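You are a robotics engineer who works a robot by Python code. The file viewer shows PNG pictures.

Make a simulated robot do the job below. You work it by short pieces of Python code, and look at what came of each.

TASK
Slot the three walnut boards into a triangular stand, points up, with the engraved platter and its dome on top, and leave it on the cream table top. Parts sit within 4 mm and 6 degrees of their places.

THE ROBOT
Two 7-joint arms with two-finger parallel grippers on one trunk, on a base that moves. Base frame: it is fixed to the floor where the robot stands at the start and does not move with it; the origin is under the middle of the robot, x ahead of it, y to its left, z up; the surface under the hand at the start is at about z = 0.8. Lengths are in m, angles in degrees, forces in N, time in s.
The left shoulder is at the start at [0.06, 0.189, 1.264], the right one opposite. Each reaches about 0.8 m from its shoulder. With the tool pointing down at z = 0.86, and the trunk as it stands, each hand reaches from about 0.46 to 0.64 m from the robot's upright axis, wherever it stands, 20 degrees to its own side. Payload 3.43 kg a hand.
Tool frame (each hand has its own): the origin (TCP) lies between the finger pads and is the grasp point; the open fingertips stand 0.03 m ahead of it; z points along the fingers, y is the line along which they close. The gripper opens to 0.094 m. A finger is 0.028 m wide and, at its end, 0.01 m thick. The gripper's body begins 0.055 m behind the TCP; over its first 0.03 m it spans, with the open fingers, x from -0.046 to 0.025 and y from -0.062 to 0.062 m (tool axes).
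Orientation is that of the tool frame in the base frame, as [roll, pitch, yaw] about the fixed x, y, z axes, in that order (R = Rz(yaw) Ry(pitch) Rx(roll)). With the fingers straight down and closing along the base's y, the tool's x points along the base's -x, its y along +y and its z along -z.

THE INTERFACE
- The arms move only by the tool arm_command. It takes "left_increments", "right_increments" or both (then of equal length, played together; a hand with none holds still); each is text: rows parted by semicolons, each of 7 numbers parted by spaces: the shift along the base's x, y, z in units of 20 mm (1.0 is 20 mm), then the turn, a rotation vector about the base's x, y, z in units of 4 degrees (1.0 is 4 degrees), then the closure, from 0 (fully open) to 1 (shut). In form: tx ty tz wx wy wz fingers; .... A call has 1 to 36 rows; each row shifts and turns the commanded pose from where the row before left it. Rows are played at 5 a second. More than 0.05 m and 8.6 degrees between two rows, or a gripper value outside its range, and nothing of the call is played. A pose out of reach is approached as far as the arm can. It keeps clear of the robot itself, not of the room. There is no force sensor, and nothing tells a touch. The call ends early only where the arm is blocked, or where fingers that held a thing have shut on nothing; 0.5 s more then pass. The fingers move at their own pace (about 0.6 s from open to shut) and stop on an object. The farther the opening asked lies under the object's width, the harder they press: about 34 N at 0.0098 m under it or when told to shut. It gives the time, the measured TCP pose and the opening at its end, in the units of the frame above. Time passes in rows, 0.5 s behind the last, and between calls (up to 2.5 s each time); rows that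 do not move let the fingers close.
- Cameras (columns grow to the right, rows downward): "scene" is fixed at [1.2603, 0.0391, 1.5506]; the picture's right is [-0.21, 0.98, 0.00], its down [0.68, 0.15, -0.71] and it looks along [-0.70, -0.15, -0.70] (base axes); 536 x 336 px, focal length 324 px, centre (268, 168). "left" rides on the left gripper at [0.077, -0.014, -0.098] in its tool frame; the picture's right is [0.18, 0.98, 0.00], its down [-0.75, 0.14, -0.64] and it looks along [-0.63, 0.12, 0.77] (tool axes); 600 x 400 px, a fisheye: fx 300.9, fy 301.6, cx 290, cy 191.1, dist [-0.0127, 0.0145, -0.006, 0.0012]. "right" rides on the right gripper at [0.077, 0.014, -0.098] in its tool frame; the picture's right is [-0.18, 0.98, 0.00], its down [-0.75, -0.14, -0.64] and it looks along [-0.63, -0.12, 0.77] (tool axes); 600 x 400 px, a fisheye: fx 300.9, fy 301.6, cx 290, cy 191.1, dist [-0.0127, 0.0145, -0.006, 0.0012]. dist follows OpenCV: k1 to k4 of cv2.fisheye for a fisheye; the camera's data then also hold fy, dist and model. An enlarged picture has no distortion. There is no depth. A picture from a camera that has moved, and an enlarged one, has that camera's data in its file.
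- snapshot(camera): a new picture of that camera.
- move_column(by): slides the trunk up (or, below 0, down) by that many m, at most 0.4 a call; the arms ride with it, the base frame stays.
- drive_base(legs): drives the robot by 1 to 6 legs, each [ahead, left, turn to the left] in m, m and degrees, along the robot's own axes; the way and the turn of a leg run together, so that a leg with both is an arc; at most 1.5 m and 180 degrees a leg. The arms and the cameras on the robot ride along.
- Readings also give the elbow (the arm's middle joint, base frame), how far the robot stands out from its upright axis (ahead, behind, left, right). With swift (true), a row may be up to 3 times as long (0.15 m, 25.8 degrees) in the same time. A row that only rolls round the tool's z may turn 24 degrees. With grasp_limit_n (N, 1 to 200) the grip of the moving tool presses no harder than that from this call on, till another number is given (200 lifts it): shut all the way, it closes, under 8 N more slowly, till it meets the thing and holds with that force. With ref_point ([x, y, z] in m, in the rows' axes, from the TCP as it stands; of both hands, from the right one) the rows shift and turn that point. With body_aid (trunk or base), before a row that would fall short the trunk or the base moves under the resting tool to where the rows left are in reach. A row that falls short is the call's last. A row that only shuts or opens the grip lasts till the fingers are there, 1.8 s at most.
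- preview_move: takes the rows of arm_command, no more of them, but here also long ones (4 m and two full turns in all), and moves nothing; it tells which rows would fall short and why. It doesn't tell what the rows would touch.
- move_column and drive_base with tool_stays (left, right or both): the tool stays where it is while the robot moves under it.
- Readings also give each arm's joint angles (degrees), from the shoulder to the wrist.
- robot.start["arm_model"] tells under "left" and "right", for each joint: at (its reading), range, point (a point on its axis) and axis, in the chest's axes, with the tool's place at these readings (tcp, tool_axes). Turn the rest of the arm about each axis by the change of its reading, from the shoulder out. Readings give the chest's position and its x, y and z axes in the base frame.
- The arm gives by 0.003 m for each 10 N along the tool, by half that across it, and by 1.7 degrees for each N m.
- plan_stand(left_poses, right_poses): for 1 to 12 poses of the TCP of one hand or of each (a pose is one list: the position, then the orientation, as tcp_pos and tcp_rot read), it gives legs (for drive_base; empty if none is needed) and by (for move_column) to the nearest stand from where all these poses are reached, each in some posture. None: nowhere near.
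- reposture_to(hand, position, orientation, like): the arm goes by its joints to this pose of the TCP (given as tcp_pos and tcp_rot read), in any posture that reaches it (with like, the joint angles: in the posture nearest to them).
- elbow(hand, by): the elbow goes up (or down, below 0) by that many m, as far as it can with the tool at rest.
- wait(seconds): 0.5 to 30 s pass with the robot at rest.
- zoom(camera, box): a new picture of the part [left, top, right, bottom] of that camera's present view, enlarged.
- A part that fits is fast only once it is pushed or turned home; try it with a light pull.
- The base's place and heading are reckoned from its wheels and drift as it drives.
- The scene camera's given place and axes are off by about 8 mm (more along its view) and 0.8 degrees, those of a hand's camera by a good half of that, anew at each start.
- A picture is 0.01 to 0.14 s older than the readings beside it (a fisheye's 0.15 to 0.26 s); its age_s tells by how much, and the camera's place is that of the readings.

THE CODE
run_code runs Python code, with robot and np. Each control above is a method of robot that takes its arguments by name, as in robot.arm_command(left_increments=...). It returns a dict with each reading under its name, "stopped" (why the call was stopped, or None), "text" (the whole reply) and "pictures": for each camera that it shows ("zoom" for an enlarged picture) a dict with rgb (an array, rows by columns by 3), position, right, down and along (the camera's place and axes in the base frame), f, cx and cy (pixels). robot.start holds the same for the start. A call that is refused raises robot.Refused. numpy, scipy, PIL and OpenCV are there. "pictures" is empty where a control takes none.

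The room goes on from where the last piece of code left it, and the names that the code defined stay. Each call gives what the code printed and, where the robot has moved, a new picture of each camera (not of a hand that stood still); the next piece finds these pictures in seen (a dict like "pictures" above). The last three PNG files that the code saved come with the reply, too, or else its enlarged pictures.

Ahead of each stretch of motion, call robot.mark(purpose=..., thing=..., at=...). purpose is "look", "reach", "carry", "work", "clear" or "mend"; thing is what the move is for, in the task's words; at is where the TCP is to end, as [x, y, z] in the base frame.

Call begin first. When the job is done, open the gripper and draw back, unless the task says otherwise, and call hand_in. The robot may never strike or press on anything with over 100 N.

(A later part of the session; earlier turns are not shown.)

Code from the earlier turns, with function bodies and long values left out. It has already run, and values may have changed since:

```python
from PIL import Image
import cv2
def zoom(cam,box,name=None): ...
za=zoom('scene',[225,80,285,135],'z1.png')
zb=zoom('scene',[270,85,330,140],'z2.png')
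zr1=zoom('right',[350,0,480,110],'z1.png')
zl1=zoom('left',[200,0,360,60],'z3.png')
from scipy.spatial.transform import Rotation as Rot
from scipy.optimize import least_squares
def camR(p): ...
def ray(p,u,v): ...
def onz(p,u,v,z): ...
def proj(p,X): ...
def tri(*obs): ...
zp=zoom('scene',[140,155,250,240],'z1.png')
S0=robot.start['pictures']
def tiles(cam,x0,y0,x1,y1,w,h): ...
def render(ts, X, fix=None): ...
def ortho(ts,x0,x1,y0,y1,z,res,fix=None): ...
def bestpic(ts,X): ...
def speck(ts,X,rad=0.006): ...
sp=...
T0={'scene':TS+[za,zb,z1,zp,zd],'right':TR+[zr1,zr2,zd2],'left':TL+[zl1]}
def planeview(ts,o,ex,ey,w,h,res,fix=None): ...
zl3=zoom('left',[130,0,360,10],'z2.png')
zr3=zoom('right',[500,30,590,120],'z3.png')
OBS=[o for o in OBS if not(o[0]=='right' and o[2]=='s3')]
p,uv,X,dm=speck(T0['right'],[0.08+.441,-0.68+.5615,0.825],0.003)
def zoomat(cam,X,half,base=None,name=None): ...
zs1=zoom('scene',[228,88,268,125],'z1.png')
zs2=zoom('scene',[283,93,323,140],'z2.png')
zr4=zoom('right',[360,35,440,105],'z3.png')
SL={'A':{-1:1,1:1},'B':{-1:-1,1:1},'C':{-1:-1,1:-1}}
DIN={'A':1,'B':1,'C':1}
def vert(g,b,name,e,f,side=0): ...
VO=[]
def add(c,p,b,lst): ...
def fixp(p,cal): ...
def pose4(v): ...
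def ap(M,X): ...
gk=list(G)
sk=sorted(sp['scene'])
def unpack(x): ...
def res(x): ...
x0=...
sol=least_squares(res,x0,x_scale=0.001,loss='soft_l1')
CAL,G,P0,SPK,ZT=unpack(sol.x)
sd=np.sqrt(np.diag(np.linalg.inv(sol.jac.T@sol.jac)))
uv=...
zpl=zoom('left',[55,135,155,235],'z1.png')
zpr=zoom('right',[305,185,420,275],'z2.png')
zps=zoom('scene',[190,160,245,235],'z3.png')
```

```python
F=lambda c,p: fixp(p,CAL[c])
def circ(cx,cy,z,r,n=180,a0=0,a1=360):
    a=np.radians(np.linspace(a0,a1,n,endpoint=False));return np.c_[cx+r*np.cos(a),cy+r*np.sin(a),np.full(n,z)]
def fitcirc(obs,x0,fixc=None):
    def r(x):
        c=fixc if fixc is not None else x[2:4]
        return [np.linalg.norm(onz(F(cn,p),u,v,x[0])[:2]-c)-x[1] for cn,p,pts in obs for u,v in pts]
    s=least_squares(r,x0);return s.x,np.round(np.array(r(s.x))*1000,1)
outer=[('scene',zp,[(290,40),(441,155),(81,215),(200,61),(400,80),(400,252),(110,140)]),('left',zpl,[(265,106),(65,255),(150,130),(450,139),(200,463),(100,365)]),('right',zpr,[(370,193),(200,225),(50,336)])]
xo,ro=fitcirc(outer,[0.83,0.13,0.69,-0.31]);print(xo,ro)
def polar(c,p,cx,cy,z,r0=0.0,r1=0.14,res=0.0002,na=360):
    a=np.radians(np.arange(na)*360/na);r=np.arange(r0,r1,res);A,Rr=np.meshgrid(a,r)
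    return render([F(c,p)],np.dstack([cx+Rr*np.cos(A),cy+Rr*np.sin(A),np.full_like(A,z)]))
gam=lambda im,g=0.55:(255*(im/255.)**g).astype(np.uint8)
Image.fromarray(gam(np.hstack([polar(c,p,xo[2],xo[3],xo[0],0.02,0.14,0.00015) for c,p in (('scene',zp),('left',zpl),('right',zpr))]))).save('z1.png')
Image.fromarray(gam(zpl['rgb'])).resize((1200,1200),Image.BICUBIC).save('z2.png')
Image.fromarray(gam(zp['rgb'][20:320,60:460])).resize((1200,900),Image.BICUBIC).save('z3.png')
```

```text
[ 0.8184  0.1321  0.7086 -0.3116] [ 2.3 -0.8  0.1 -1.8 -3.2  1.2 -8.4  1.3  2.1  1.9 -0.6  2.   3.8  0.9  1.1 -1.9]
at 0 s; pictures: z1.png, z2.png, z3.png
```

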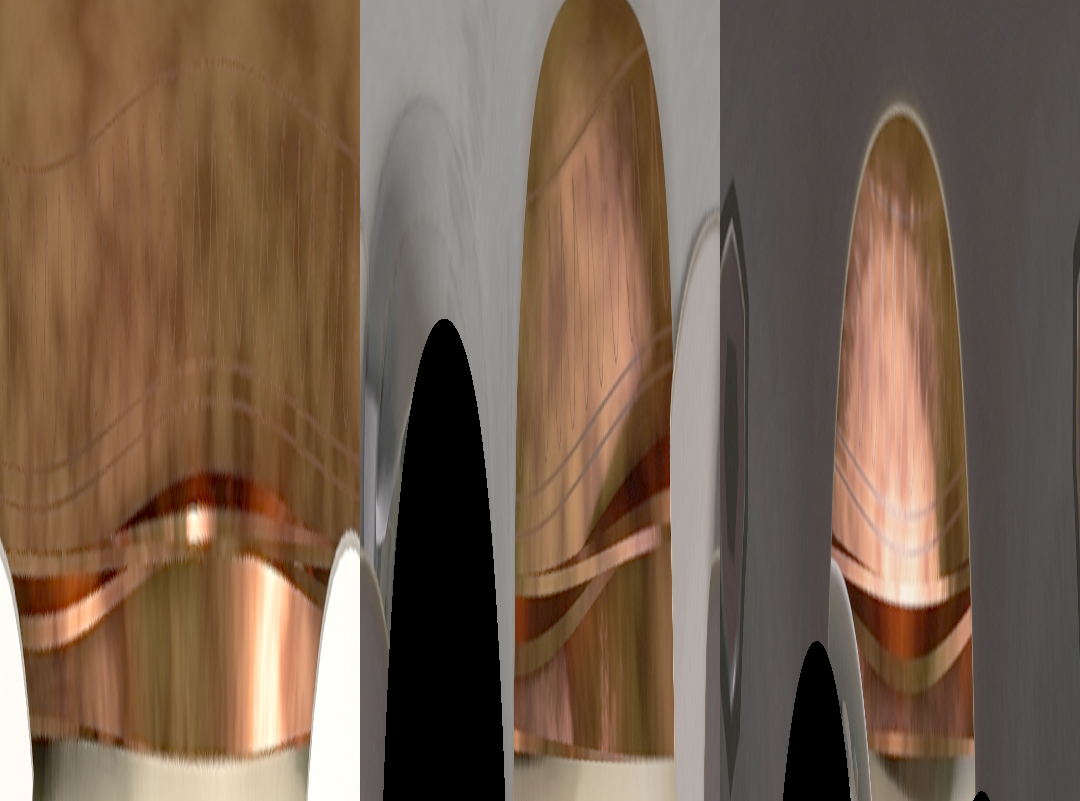

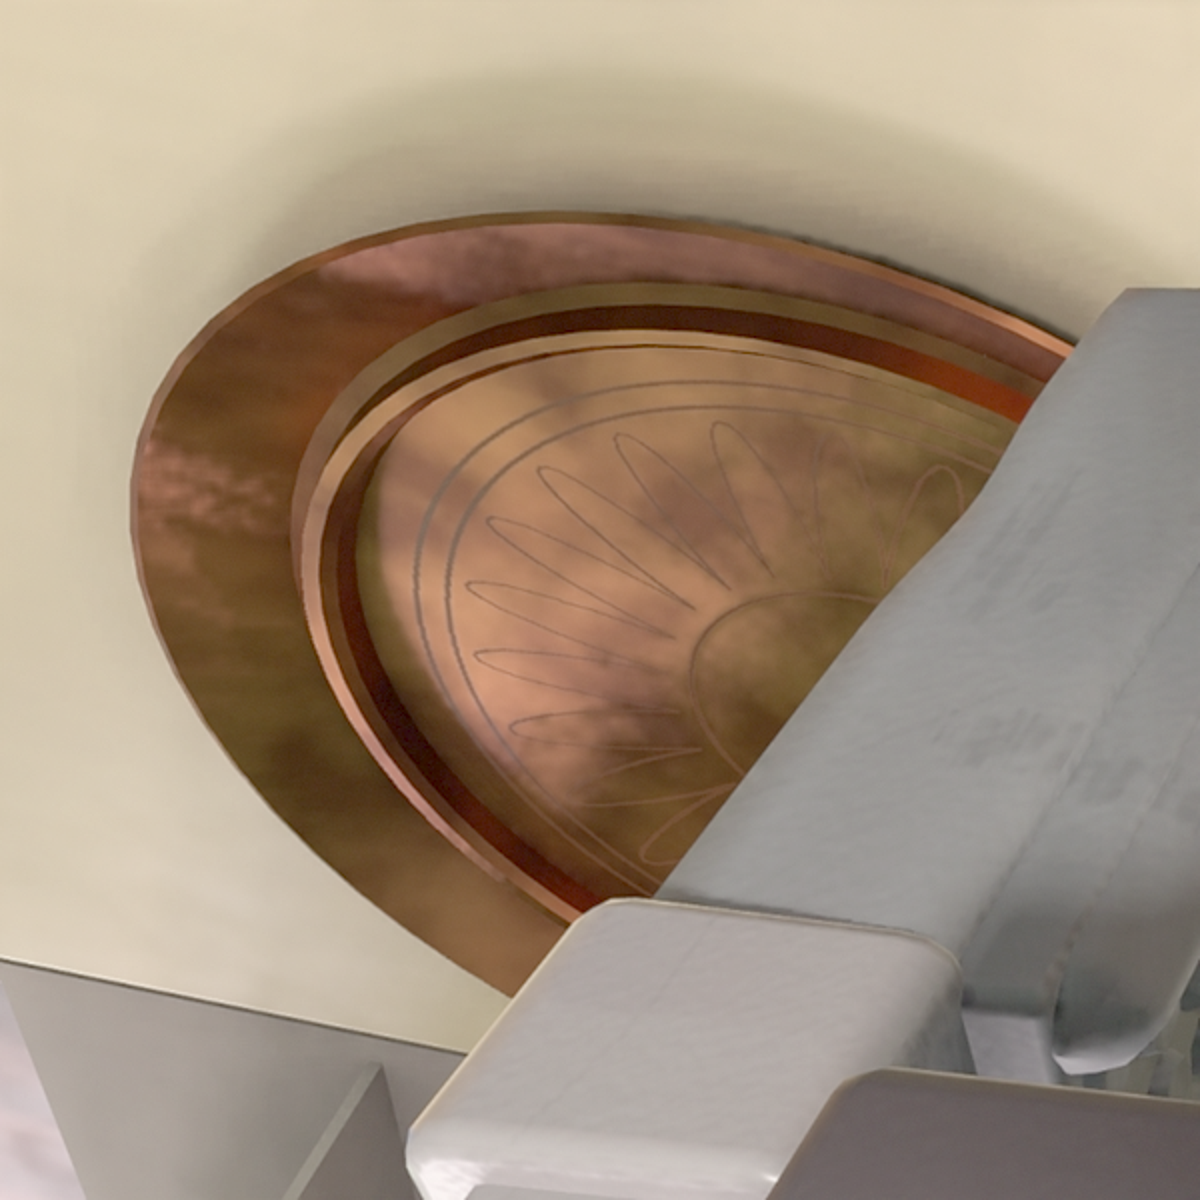

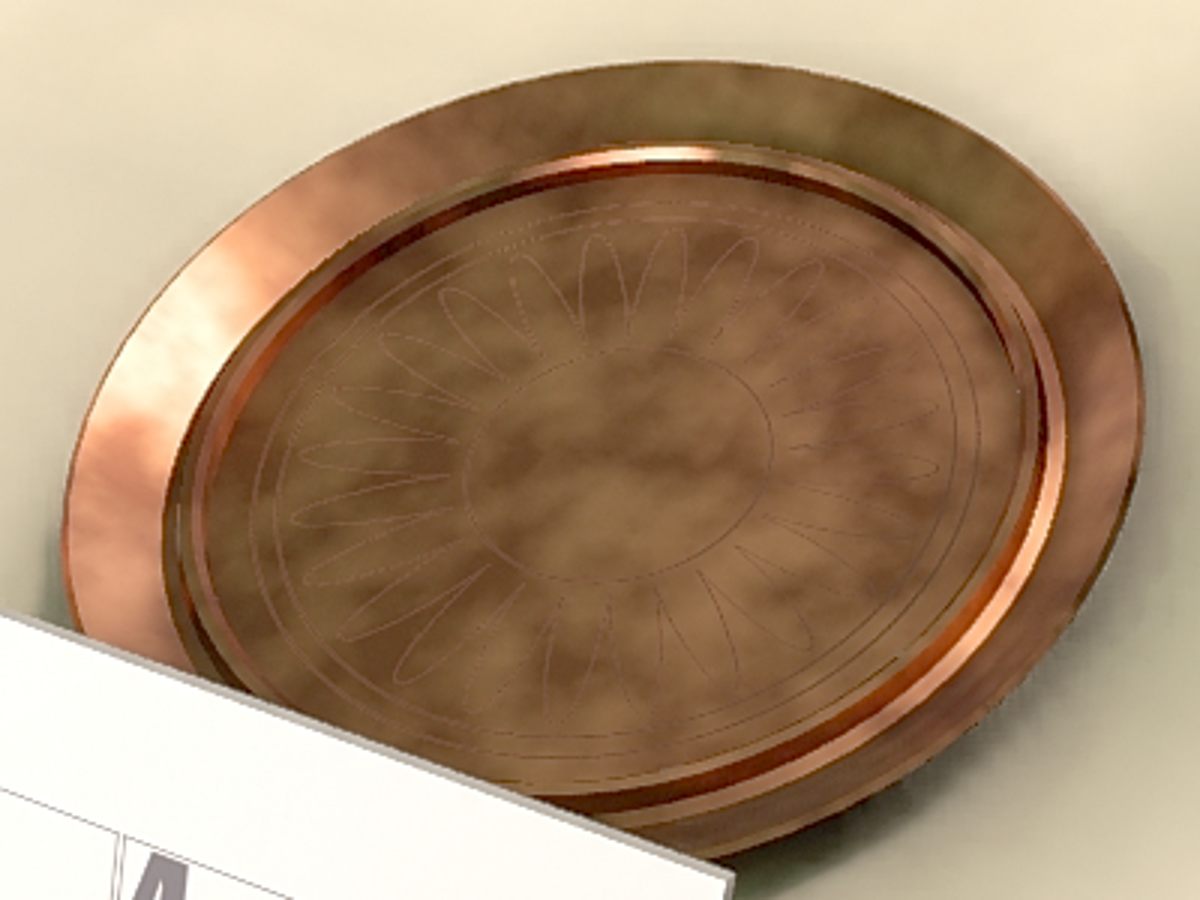

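```python
zg1=zoom('scene',[272,35,332,92],'z1.png')
zg2=zoom('scene',[175,0,235,52],'z2.png')
fl=[zoom('left',[125,100,225,200]),zoom('left',[345,135,445,235]),zoom('right',[135,125,235,225]),zoom('right',[365,95,465,195])]
Image.fromarray(np.vstack([np.hstack([fl[0]['rgb'],fl[1]['rgb']]),np.hstack([fl[2]['rgb'],fl[3]['rgb']])])).save('z3.png')
Image.fromarray(zg1['rgb']).resize((1608,1008),Image.BICUBIC).save('z1.png')
Image.fromarray(zg2['rgb']).resize((1608,1008),Image.BICUBIC).save('z2.png')
```

```text
at 0 s; pictures: z3.png, z1.png, z2.png
```

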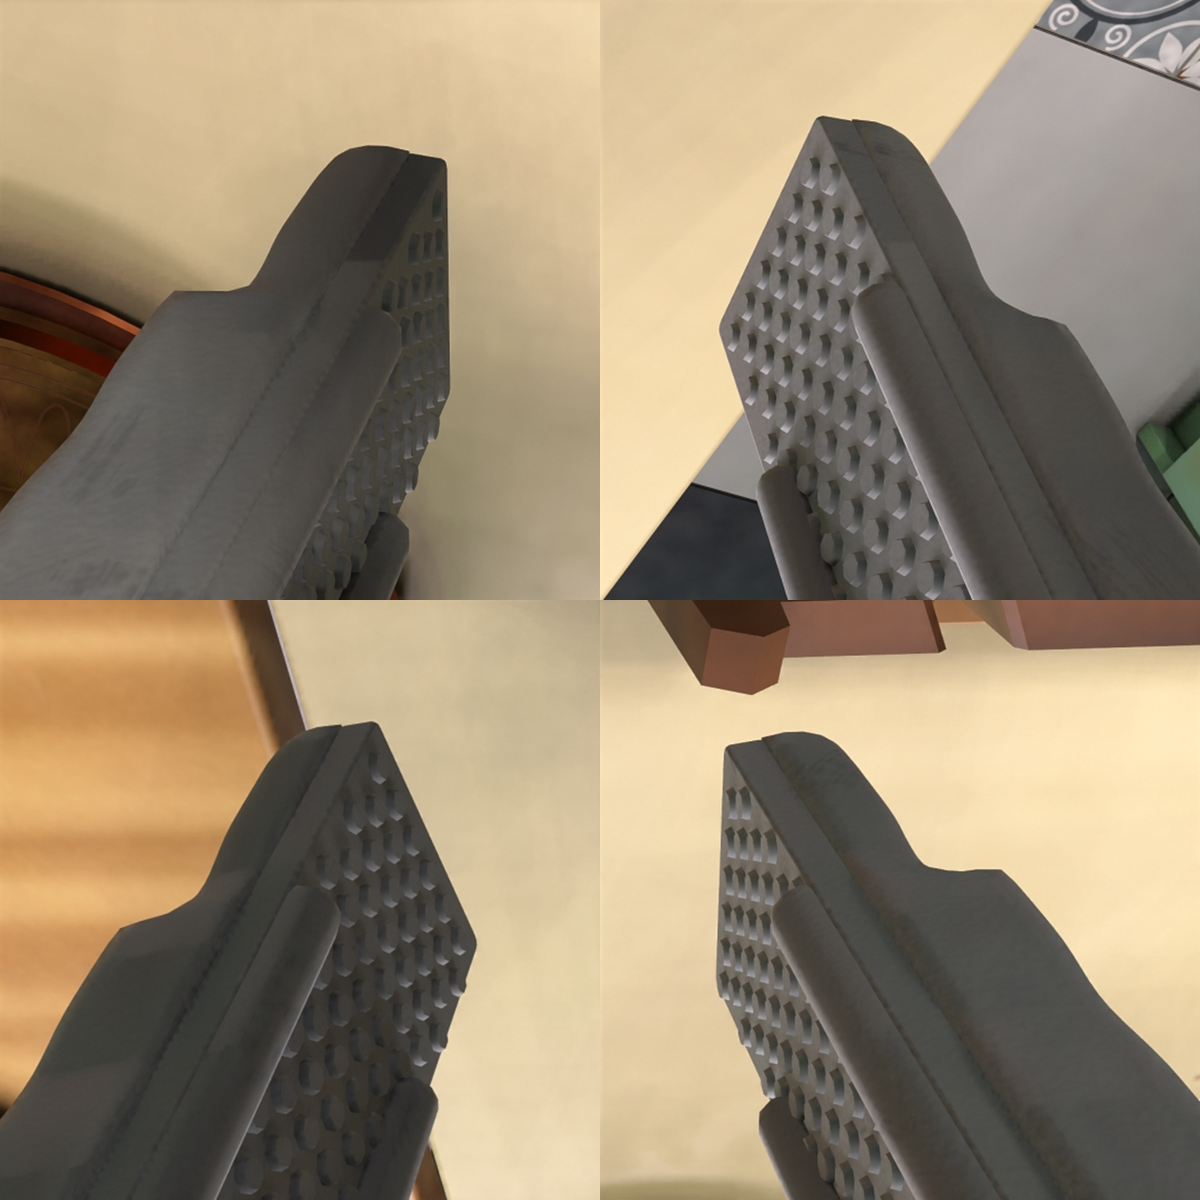

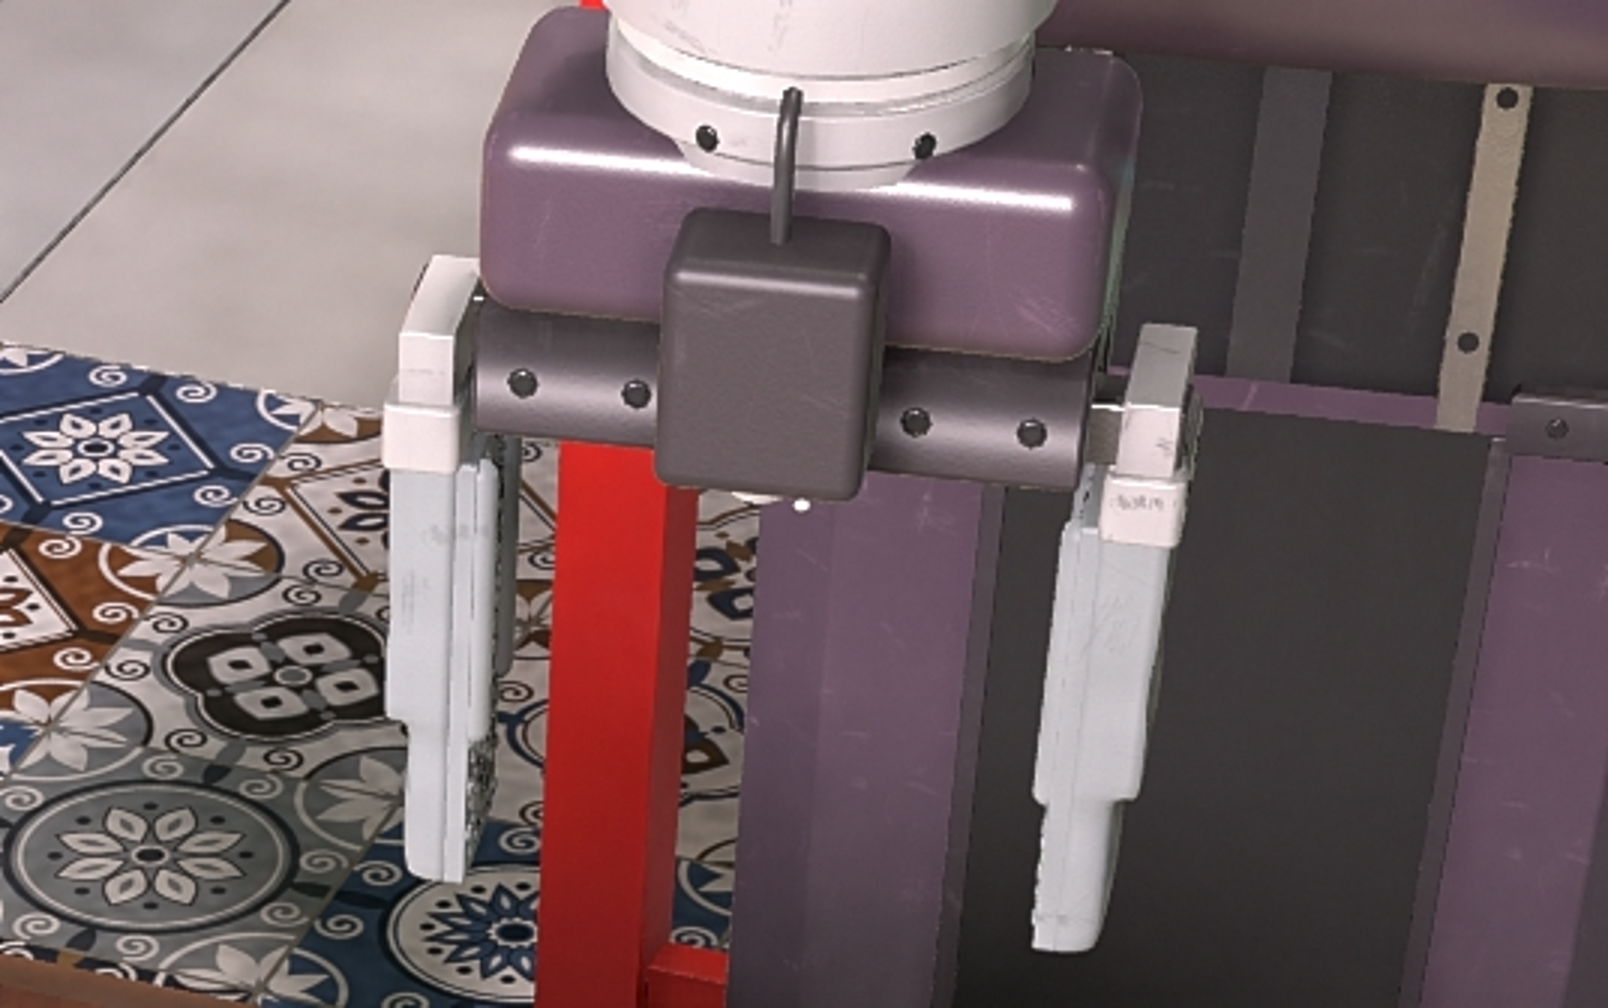

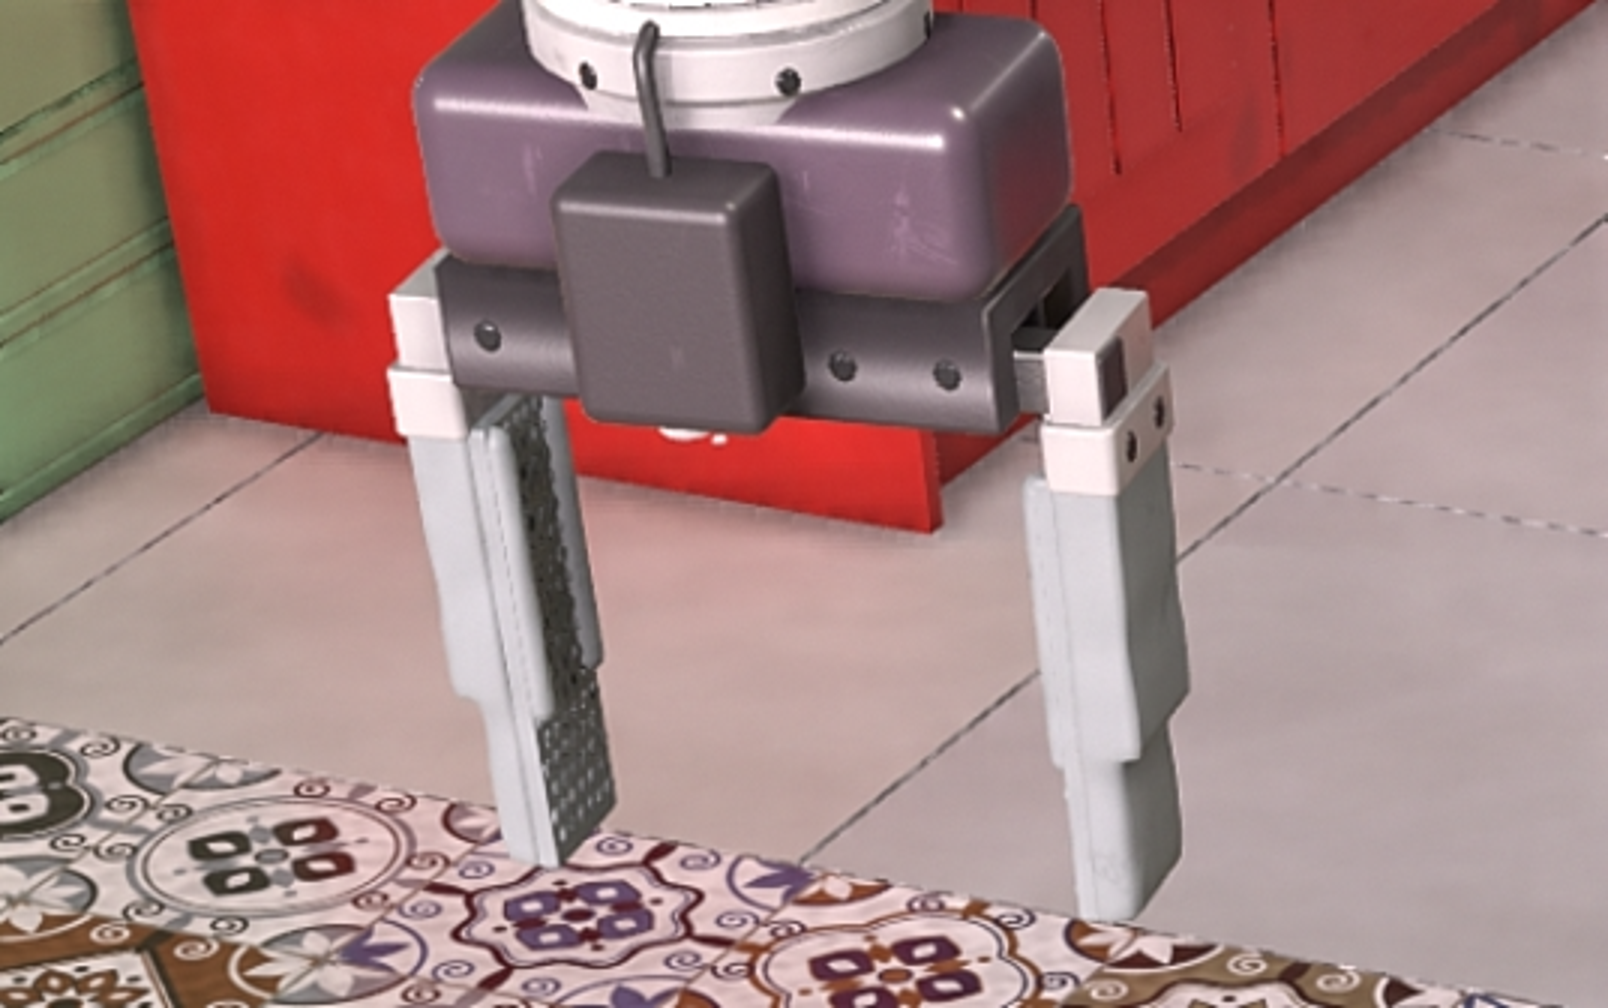

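```python
def T_of(r,h):
    M=np.eye(4);M[:3,:3]=Rot.from_euler('xyz',r[h+'_tcp_rot'],degrees=True).as_matrix();M[:3,3]=r[h+'_tcp_pos'];return M
def d6(v):
    M=np.eye(4);M[:3,:3]=Rot.from_rotvec(v[3:6]).as_matrix();M[:3,3]=v[:3];return M
def camT(p):
    U,_,Vt=np.linalg.svd(camR(p));M=np.eye(4);M[:3,:3]=U@Vt;M[:3,3]=p['position'];return M
inv=np.linalg.inv
MOUNT={h:inv(T_of(robot.start,h))@camT(S0[h]) for h in ('left','right')}
print(MOUNT)
Mi=np.diag([1,-1,1,1.]);Mc=np.diag([-1,1,1,1.])
avg=(MOUNT['left']+Mi@MOUNT['right']@Mc)/2;U,_,Vt=np.linalg.svd(avg[:3,:3]);avg[:3,:3]=U@Vt
MOUNT={'left':avg,'right':Mi@avg@Mc}
G.update(wt=0.009,wi=0.017,Hi=0.102)
gk=list(G)
def vert(g,b,name,e,f,side=0):
    t=f*g['T']/2
    if name=='bot': return np.array([t,e*g['L']/2,0])
    if name=='sh': return np.array([t,e*g['L']/2,g['Hs']])
    if name=='tip': return np.array([t,e*(g['L']/2-g['wt']),g['Ht']])
    if name=='ish': return np.array([t,e*(g['L']/2-g['wi']),g['Hi']])
    if name=='root': return np.array([t,e*(g['L']/2-g['w']),g['H']])
    if name=='arch': return np.array([t,e*0.045,0])
    c=g['a']-DIN[b]*t*0.57735; top=SL[b][e]>0
    if name=='mouth': return np.array([t,e*(c+side*(g['sw']+g['ch'])),g['H'] if top else 0])
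    if name=='cham': return np.array([t,e*(c+side*g['sw']),g['H']-g['cv'] if top else g['cv']])
    if name=='floor': return np.array([t,e*(c+side*g['sw']),g['H']-g['D'] if top else g['D']])
gk.remove('k')
def vlin(b,key):  # vertex = M @ [g,1]
    z={k:0. for k in gk};v0=vert(z,b,*key)
    return np.array([vert({**z,k:1.},b,*key)-v0 for k in gk]+[v0]).T
def outline(b):
    o=[('bot',-1,0),('sh',-1,0),('tip',-1,0),('ish',-1,0),('root',-1,0)]
    def slot(e,s): return [('mouth',e,s),('cham',e,s),('floor',e,s),('floor',e,-s),('cham',e,-s),('mouth',e,-s)]
    if SL[b][-1]>0:o+=slot(-1,1)
    if SL[b][1]>0:o+=slot(1,-1)
    o+=[('root',1,0),('ish',1,0),('tip',1,0),('sh',1,0),('bot',1,0)]
    if SL[b][1]<0:o+=slot(1,1)
    o+=[('arch',1,0),('arch',-1,0)]
    if SL[b][-1]<0:o+=slot(-1,-1)
    return o
OL={b:{f:np.array([vlin(b,(n,e,f,s)) for n,e,s in outline(b)]) for f in(-1,1)} for b in 'ABC'}
def faces(b,gv):
    m=OL[b][-1]@gv;p=OL[b][1]@gv;n=len(m)
    return [m,p]+[np.array([m[i],m[(i+1)%n],p[(i+1)%n],p[i]]) for i in range(n)]
def boxfaces(lo,hi):
    c=np.array([[x,y,z] for x in(lo[0],hi[0]) for y in(lo[1],hi[1]) for z in(lo[2],hi[2])])
    return [c[list(i)] for i in[(0,1,3,2),(4,5,7,6),(0,1,5,4),(2,3,7,6),(0,2,6,4),(1,3,7,5)]]
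def handfaces(T,gap,own=False):
    fs=boxfaces([-.016,gap/2-.001,-.06],[.016,gap/2+.018,.032])+boxfaces([-.016,-gap/2-.018,-.06],[.016,-gap/2+.001,.032])+boxfaces([-.027,-.052,-.125],[.027,.052,-.054])+boxfaces([-.048,-.018,-.11],[0,.018,-.06])
    if not own: fs+=boxfaces([-.04,-.04,-.3],[.04,.04,-.12])+boxfaces([0,-.04,-.14],[.1,.04,-.075])
    return [ap(T,f) for f in fs]
def inpoly(q,poly):
    x,y=q[:,0:1],q[:,1:2];a=poly;b=np.roll(poly,-1,0)
    with np.errstate(all='ignore'):
        c=((a[:,1]>y)!=(b[:,1]>y))&(x<(b[:,0]-a[:,0])*(y-a[:,1])/(b[:,1]-a[:,1])+a[:,0])
    return c.sum(1)%2==1
def visible(o,X,fs):
    vis=np.ones(len(X),bool);D=X-o;Ln=np.linalg.norm(D,axis=1)
    for f in fs:
        n=np.cross(f-f[0],np.roll(f,-1,0)-f[0]).sum(0);nn=np.linalg.norm(n)
        if nn<1e-10: continue
        n/=nn
        with np.errstate(all='ignore'): t=((f[0]-o)@n)/(D@n)
        k=np.where(vis&(t>0)&((1-t)*Ln>0.0003))[0]
        if not len(k): continue
        ax=[i for i in range(3) if i!=np.abs(n).argmax()]
        vis[k[inpoly((o+D[k]*t[k,None])[:,ax],f[:,ax])]]=False
    return vis
def edges(b):
    m,p=OL[b][-1],OL[b][1];o=outline(b);n=len(o);E=[]
    for i in range(n):
        j=(i+1)%n
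        if not(o[i][0]=='arch' and o[j][0]=='arch'): E+=[(m[i],m[j]),(p[i],p[j])]
        if o[i][0]!='arch': E.append((m[i],p[i]))
    return E
# ---- general bundle
V={};PRI={}
def var(n,v,sig,mean=None):
    V[n]=np.array(v,float);PRI[n]=(np.array(v if mean is None else mean,float),np.broadcast_to(np.array(sig,float),V[n].shape).copy())
for c in CAL:
    s=1 if c=='scene' else .55
    var('cal_'+c,CAL[c],np.r_[np.array([.005,.005,.009])*s,[np.radians(.5)*s]*3],np.zeros(6))
var('g',[G[k] for k in gk],0.005);var('fin',[.013,.048,.03],[.002,.001,.001]);var('zt',[ZT],.02)
for k in SPK: var(k,SPK[k][:2],.05)
STOP={}
def addstop(n,h,p):
    STOP[n,h]=camT(p)@inv(MOUNT[h]);var(f'n_{n}_{h}',np.zeros(6),[.0003]*3+[np.radians(.06)]*3)
def hand(v,n,h): return STOP[n,h]@d6(v[f'n_{n}_{h}'])
addstop(0,'left',S0['left']);addstop(0,'right',S0['right'])
def camw(v,c,n): return (camT(S0['scene']) if c=='scene' else hand(v,n,c)@MOUNT[c])@d6(v['cal_'+c])
FR={}  # name -> function(v) -> 4x4
var('zr',[.0084],.003)
for b in 'ABC':
    var('rack'+b,[*P0[b][:2,3],np.arctan2(P0[b][1,0],P0[b][0,0])],[.05,.05,.1])
    FR['rack'+b]=lambda v,b=b:pose4([*v['rack'+b][:2],v['zt'][0]+v['zr'][0],v['rack'+b][2]])
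def pin(p,C,X):
    c=(X-C[:3,3])@C[:3,:3];return np.c_[p['f']*c[:,0]/c[:,2]+p['cx'],p['f']*c[:,1]/c[:,2]+p['cy']]
PT=[] # (cam,stop,pic,fn(v)->X,uv,sig)
for c,p,k,uv in OBS: PT.append((c,0,p,lambda v,k=k:np.r_[v[k],v['zt']],uv,2 if k=='s9' else .6))
def finobs(c,n,p,h,sx,sy,uv,sig=1.5): PT.append((c,n,p,lambda v:ap(hand(v,0,h),v['fin']*[sx,sy,1]),np.array(uv,float),sig))
for p,h,sy,a,b_ in [(fl[0],'left',-1,(447,159),(450,390)),(fl[1],'left',1,(220,115),(119,329)),(fl[2],'right',-1,(377,121),(477,344)),(fl[3],'right',1,(125,146),(116,378))]:
    finobs(h,0,p,h,1,sy,a,2);finobs(h,0,p,h,-1,sy,b_,3)
for p,h,sx,sy,uv in [(zg1,'left',-1,-1,(463,882)),(zg1,'left',-1,1,(1031,947)),(zg2,'right',-1,-1,(558,866)),(zg2,'right',1,-1,(616,808)),(zg2,'right',-1,1,(1080,918))]:
    finobs('scene',0,p,h,sx,sy,np.array(uv)/3,1.0)
EO={} # key -> (cam,stop,pic,frame,M(Nx3xK),normal,offset,sig)
def resid(v,keys=None,pts=True):
    r=[];cc={};gv=np.r_[v['g'],1];ff={}
    def C(c,n):
        if (c,n) not in cc: cc[c,n]=camw(v,c,n)
        return cc[c,n]
    if pts:
        for c,n,p,fn,uv,s in PT: r.append((pin(p,C(c,n),fn(v)[None])[0]-uv)/s)
    for k in (EO if keys is None else keys):
        c,n,p,fr,M,nr,off,s=EO[k]
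        if fr not in ff: ff[fr]=FR[fr](v)
        r.append(((pin(p,C(c,n),ap(ff[fr],M@gv))*nr).sum(1)-off)/s)
    return np.concatenate(r)
SD={}
def solve(free=None,keys=None,pts=True,it=3):
    free=free or list(V);idx=[(n,i) for n in free for i in range(len(V[n]))]
    for _ in range(it):
        r0=resid(V,keys,pts);J=np.zeros((len(r0),len(idx)))
        for j,(n,i) in enumerate(idx):
            V[n][i]+=1e-6;J[:,j]=(resid(V,keys,pts)-r0)/1e-6;V[n][i]-=1e-6
        pw=np.array([1/PRI[n][1][i]**2 for n,i in idx]);pr=np.array([V[n][i]-PRI[n][0][i] for n,i in idx]);dx=np.zeros(len(idx))
        for q in range(8):
            w=1/(1+((r0+J@dx)/max(1.5,12/2**q))**2);Hs=J.T@(J*w[:,None])+np.diag(pw)
            dx=-np.linalg.solve(Hs,J.T@(w*r0)+pw*pr)
        for d,(n,i) in zip(dx,idx): V[n][i]+=d
    sd=np.sqrt(np.diag(inv(Hs)))
    for n in free: SD[n]=np.array([s for s,(m,i) in zip(sd,idx) if m==n])
    r=resid(V,keys,pts);return len(r),round(float(np.median(np.abs(r))),2),round(float((np.abs(r)>3).mean()),3)
def samples(c,n,p,scene,b,fr,extra=(),step=14):
    gv=np.r_[V['g'],1];C=camw(V,c,n);Tb=FR[fr](V)
    fs=[ap(FR[f_](V),f) for b_,f_ in scene for f in faces(b_,gv)]+list(extra)
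    Ms=[];Ds=[]
    for A,B in edges(b):
        Xa,Xb=ap(Tb,A@gv),ap(Tb,B@gv)
        if min((Xa-C[:3,3])@C[:3,2],(Xb-C[:3,3])@C[:3,2])<0.01: continue
        q=pin(p,C,np.array([Xa,Xb]));l=np.linalg.norm(q[1]-q[0])
        if l<min(8,step): continue
        k=int(min(max(2,l//step),14*14/step*2))
        for t in (np.arange(k)+.5)/k: Ms.append(A*(1-t)+B*t);Ds.append((q[1]-q[0])/l)
    if not Ms: return np.zeros((0,3,len(gv))),np.zeros((0,2)),np.zeros((0,2))
    Ms=np.array(Ms);Ds=np.array(Ds);X=ap(Tb,Ms@gv);q=pin(p,C,X);h,w,_=p['rgb'].shape
    k=(q[:,0]>6)&(q[:,0]<w-6)&(q[:,1]>6)&(q[:,1]<h-6)
    k[k]=visible(C[:3,3],X[k],fs)
    return Ms[k],q[k],np.c_[-Ds[k,1],Ds[k,0]]
def measure(c,n,p,scene,rng=4,extra=(),only=None,thr=5):
    im=cv2.GaussianBlur((255*(p['rgb']/255.)**0.75).astype(np.float32),(0,0),0.7);keys=[]
    for b,fr in scene:
        if only and b not in only: continue
        key=(id(p),fr);EO.pop(key,None)
        M,q,nr=samples(c,n,p,scene,b,fr,extra)
        if len(q)<3: continue
        s=np.arange(-rng-1,rng+1.01,.25);tg=np.c_[nr[:,1],-nr[:,0]];pr=0
        for a in(-2,-1,0,1,2):
            P=(q[:,None]+a*tg[:,None]+s[None,:,None]*nr[:,None]-.5).astype(np.float32)
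            pr=pr+cv2.remap(im,P[...,0],P[...,1],cv2.INTER_CUBIC,borderMode=cv2.BORDER_REPLICATE)/5
        g=np.linalg.norm(pr[:,4:]-pr[:,:-4],axis=2);ss=s[2:-2]
        pk=np.zeros_like(g,bool);pk[:,1:-1]=(g[:,1:-1]>=g[:,:-2])&(g[:,1:-1]>g[:,2:])&(g[:,1:-1]>thr)
        sc=np.where(pk,np.sqrt(g)*np.exp(-(ss/rng)**2),0);j=sc.argmax(1);ok=sc.max(1)>0
        j=np.clip(j,1,len(ss)-2);I=np.arange(len(j));a,b0,c0=g[I,j-1],g[I,j],g[I,j+1]
        off=ss[j]+.25*np.clip(.5*(a-c0)/(a-2*b0+c0-1e-9),-1,1)
        if ok.sum()>2: EO[key]=(c,n,p,fr,M[ok],nr[ok],((q*nr).sum(1)+off)[ok],0.7);keys.append(key)
    return keys
def overlay(c,n,p,scene,extra=(),sc=2):
    im=cv2.resize(gam(p['rgb'],.75),None,fx=sc,fy=sc,interpolation=cv2.INTER_CUBIC)
    for (b,fr) in scene:
        M,q,nr=samples(c,n,p,scene,b,fr,extra,step=4)
        for u,v in q: cv2.circle(im,(int((u*sc-.5)*16),int((v*sc-.5)*16)),10,{'A':(0,255,0),'B':(0,255,255),'C':(255,255,0)}[b],-1,cv2.LINE_AA,4)
    return im
print(solve(['cal_scene','cal_left','cal_right','fin'],it=0) if False else '')
sc0=[(b,'rack'+b) for b in 'ABC']
zl4=zoom('left',[0,0,130,100]);zr5=zoom('right',[440,30,540,110])
PICS0=[('scene',za),('scene',zb),('right',zr1),('right',zr4),('right',zr3),('right',zr5),('left',zl1),('left',zl3),('left',zl4)]
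V['g'][gk.index('wt')]=.0102;V['g'][gk.index('wi')]=.016
for rng in (6,4,3,2.5):
    for c,p in PICS0: measure(c,0,p,sc0,rng)
    print(solve(it=2))
def report():
    for c in CAL: print(c,V['cal_'+c][:3]*1000,np.degrees(V['cal_'+c][3:]),'sd',SD['cal_'+c][:3]*1000,np.degrees(SD['cal_'+c][3:]))
    print({k:round(float(v)*1000,2) for k,v in zip(gk,V['g'])},'zt',V['zt'],SD['zt'],'zr',V['zr'],'fin',V['fin'])
report()
for b in 'ABC': print(b,V['rack'+b][:2],np.degrees(V['rack'+b][2]),SD['rack'+b])
Image.fromarray(overlay('right',0,zr4,sc0)).save('z1.png')
Image.fromarray(overlay('scene',0,zb,sc0,sc=3)).save('z2.png')
Image.fromarray(overlay('right',0,zr3,sc0,sc=3)[1100:]).save('z3.png')
```

```text
{'left': array([[ 0.1844, -0.7529, -0.6317,  0.0771],
       [ 0.9828,  0.1427,  0.1169, -0.0154],
       [ 0.0021, -0.6425,  0.7663, -0.0982],
       [ 0.    ,  0.    ,  0.    ,  1.    ]]), 'right': array([[-0.1845, -0.7518, -0.633 ,  0.0772],
       [ 0.9828, -0.1419, -0.1179,  0.0148],
       [-0.0012, -0.6439,  0.7651, -0.0973],
       [ 0.    ,  0.    ,  0.    ,  1.    ]])}

(2417, 0.18, 0.055)
(2387, 0.17, 0.024)
(2377, 0.17, 0.015)
(2371, 0.17, 0.008)
scene [-4.0077  4.8522 -6.524 ] [-0.4353 -0.3415 -0.2504] sd [1.227  1.0797 1.5032] [0.0398 0.0539 0.0441]
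left [-0.262  -2.9553 -4.1461] [ 0.2489  0.6116 -0.207 ] sd [0.2231 0.6227 0.7729] [0.0601 0.0693 0.0667]
right [-1.2869  0.1108  0.3993] [-0.078  -0.333  -0.2539] sd [0.2189 0.6211 0.775 ] [0.0594 0.0685 0.0648]
{'L': 292.58, 'T': 12.1, 'H': 90.06, 'Hs': 104.05, 'Ht': 110.21, 'w': 18.03, 'a': 85.15, 'sw': 7.31, 'ch': 2.32, 'cv': 2.06, 'D': 45.19, 'wt': 9.02, 'wi': 16.1, 'Hi': 104.06} zt [0.7993] [0.001] zr [0.0081] fin [0.0136 0.0479 0.0298]
A [ 0.3288 -0.1686] -8.653707306252445 [0.0003 0.0002 0.001 ]
B [ 0.2396 -0.155 ] -8.65571583673479 [0.0003 0.0003 0.001 ]
C [ 0.2842 -0.1618] -8.655970305454776 [0.0003 0.0003 0.001 ]
at 0 s; pictures: z1.png, z2.png, z3.png
```

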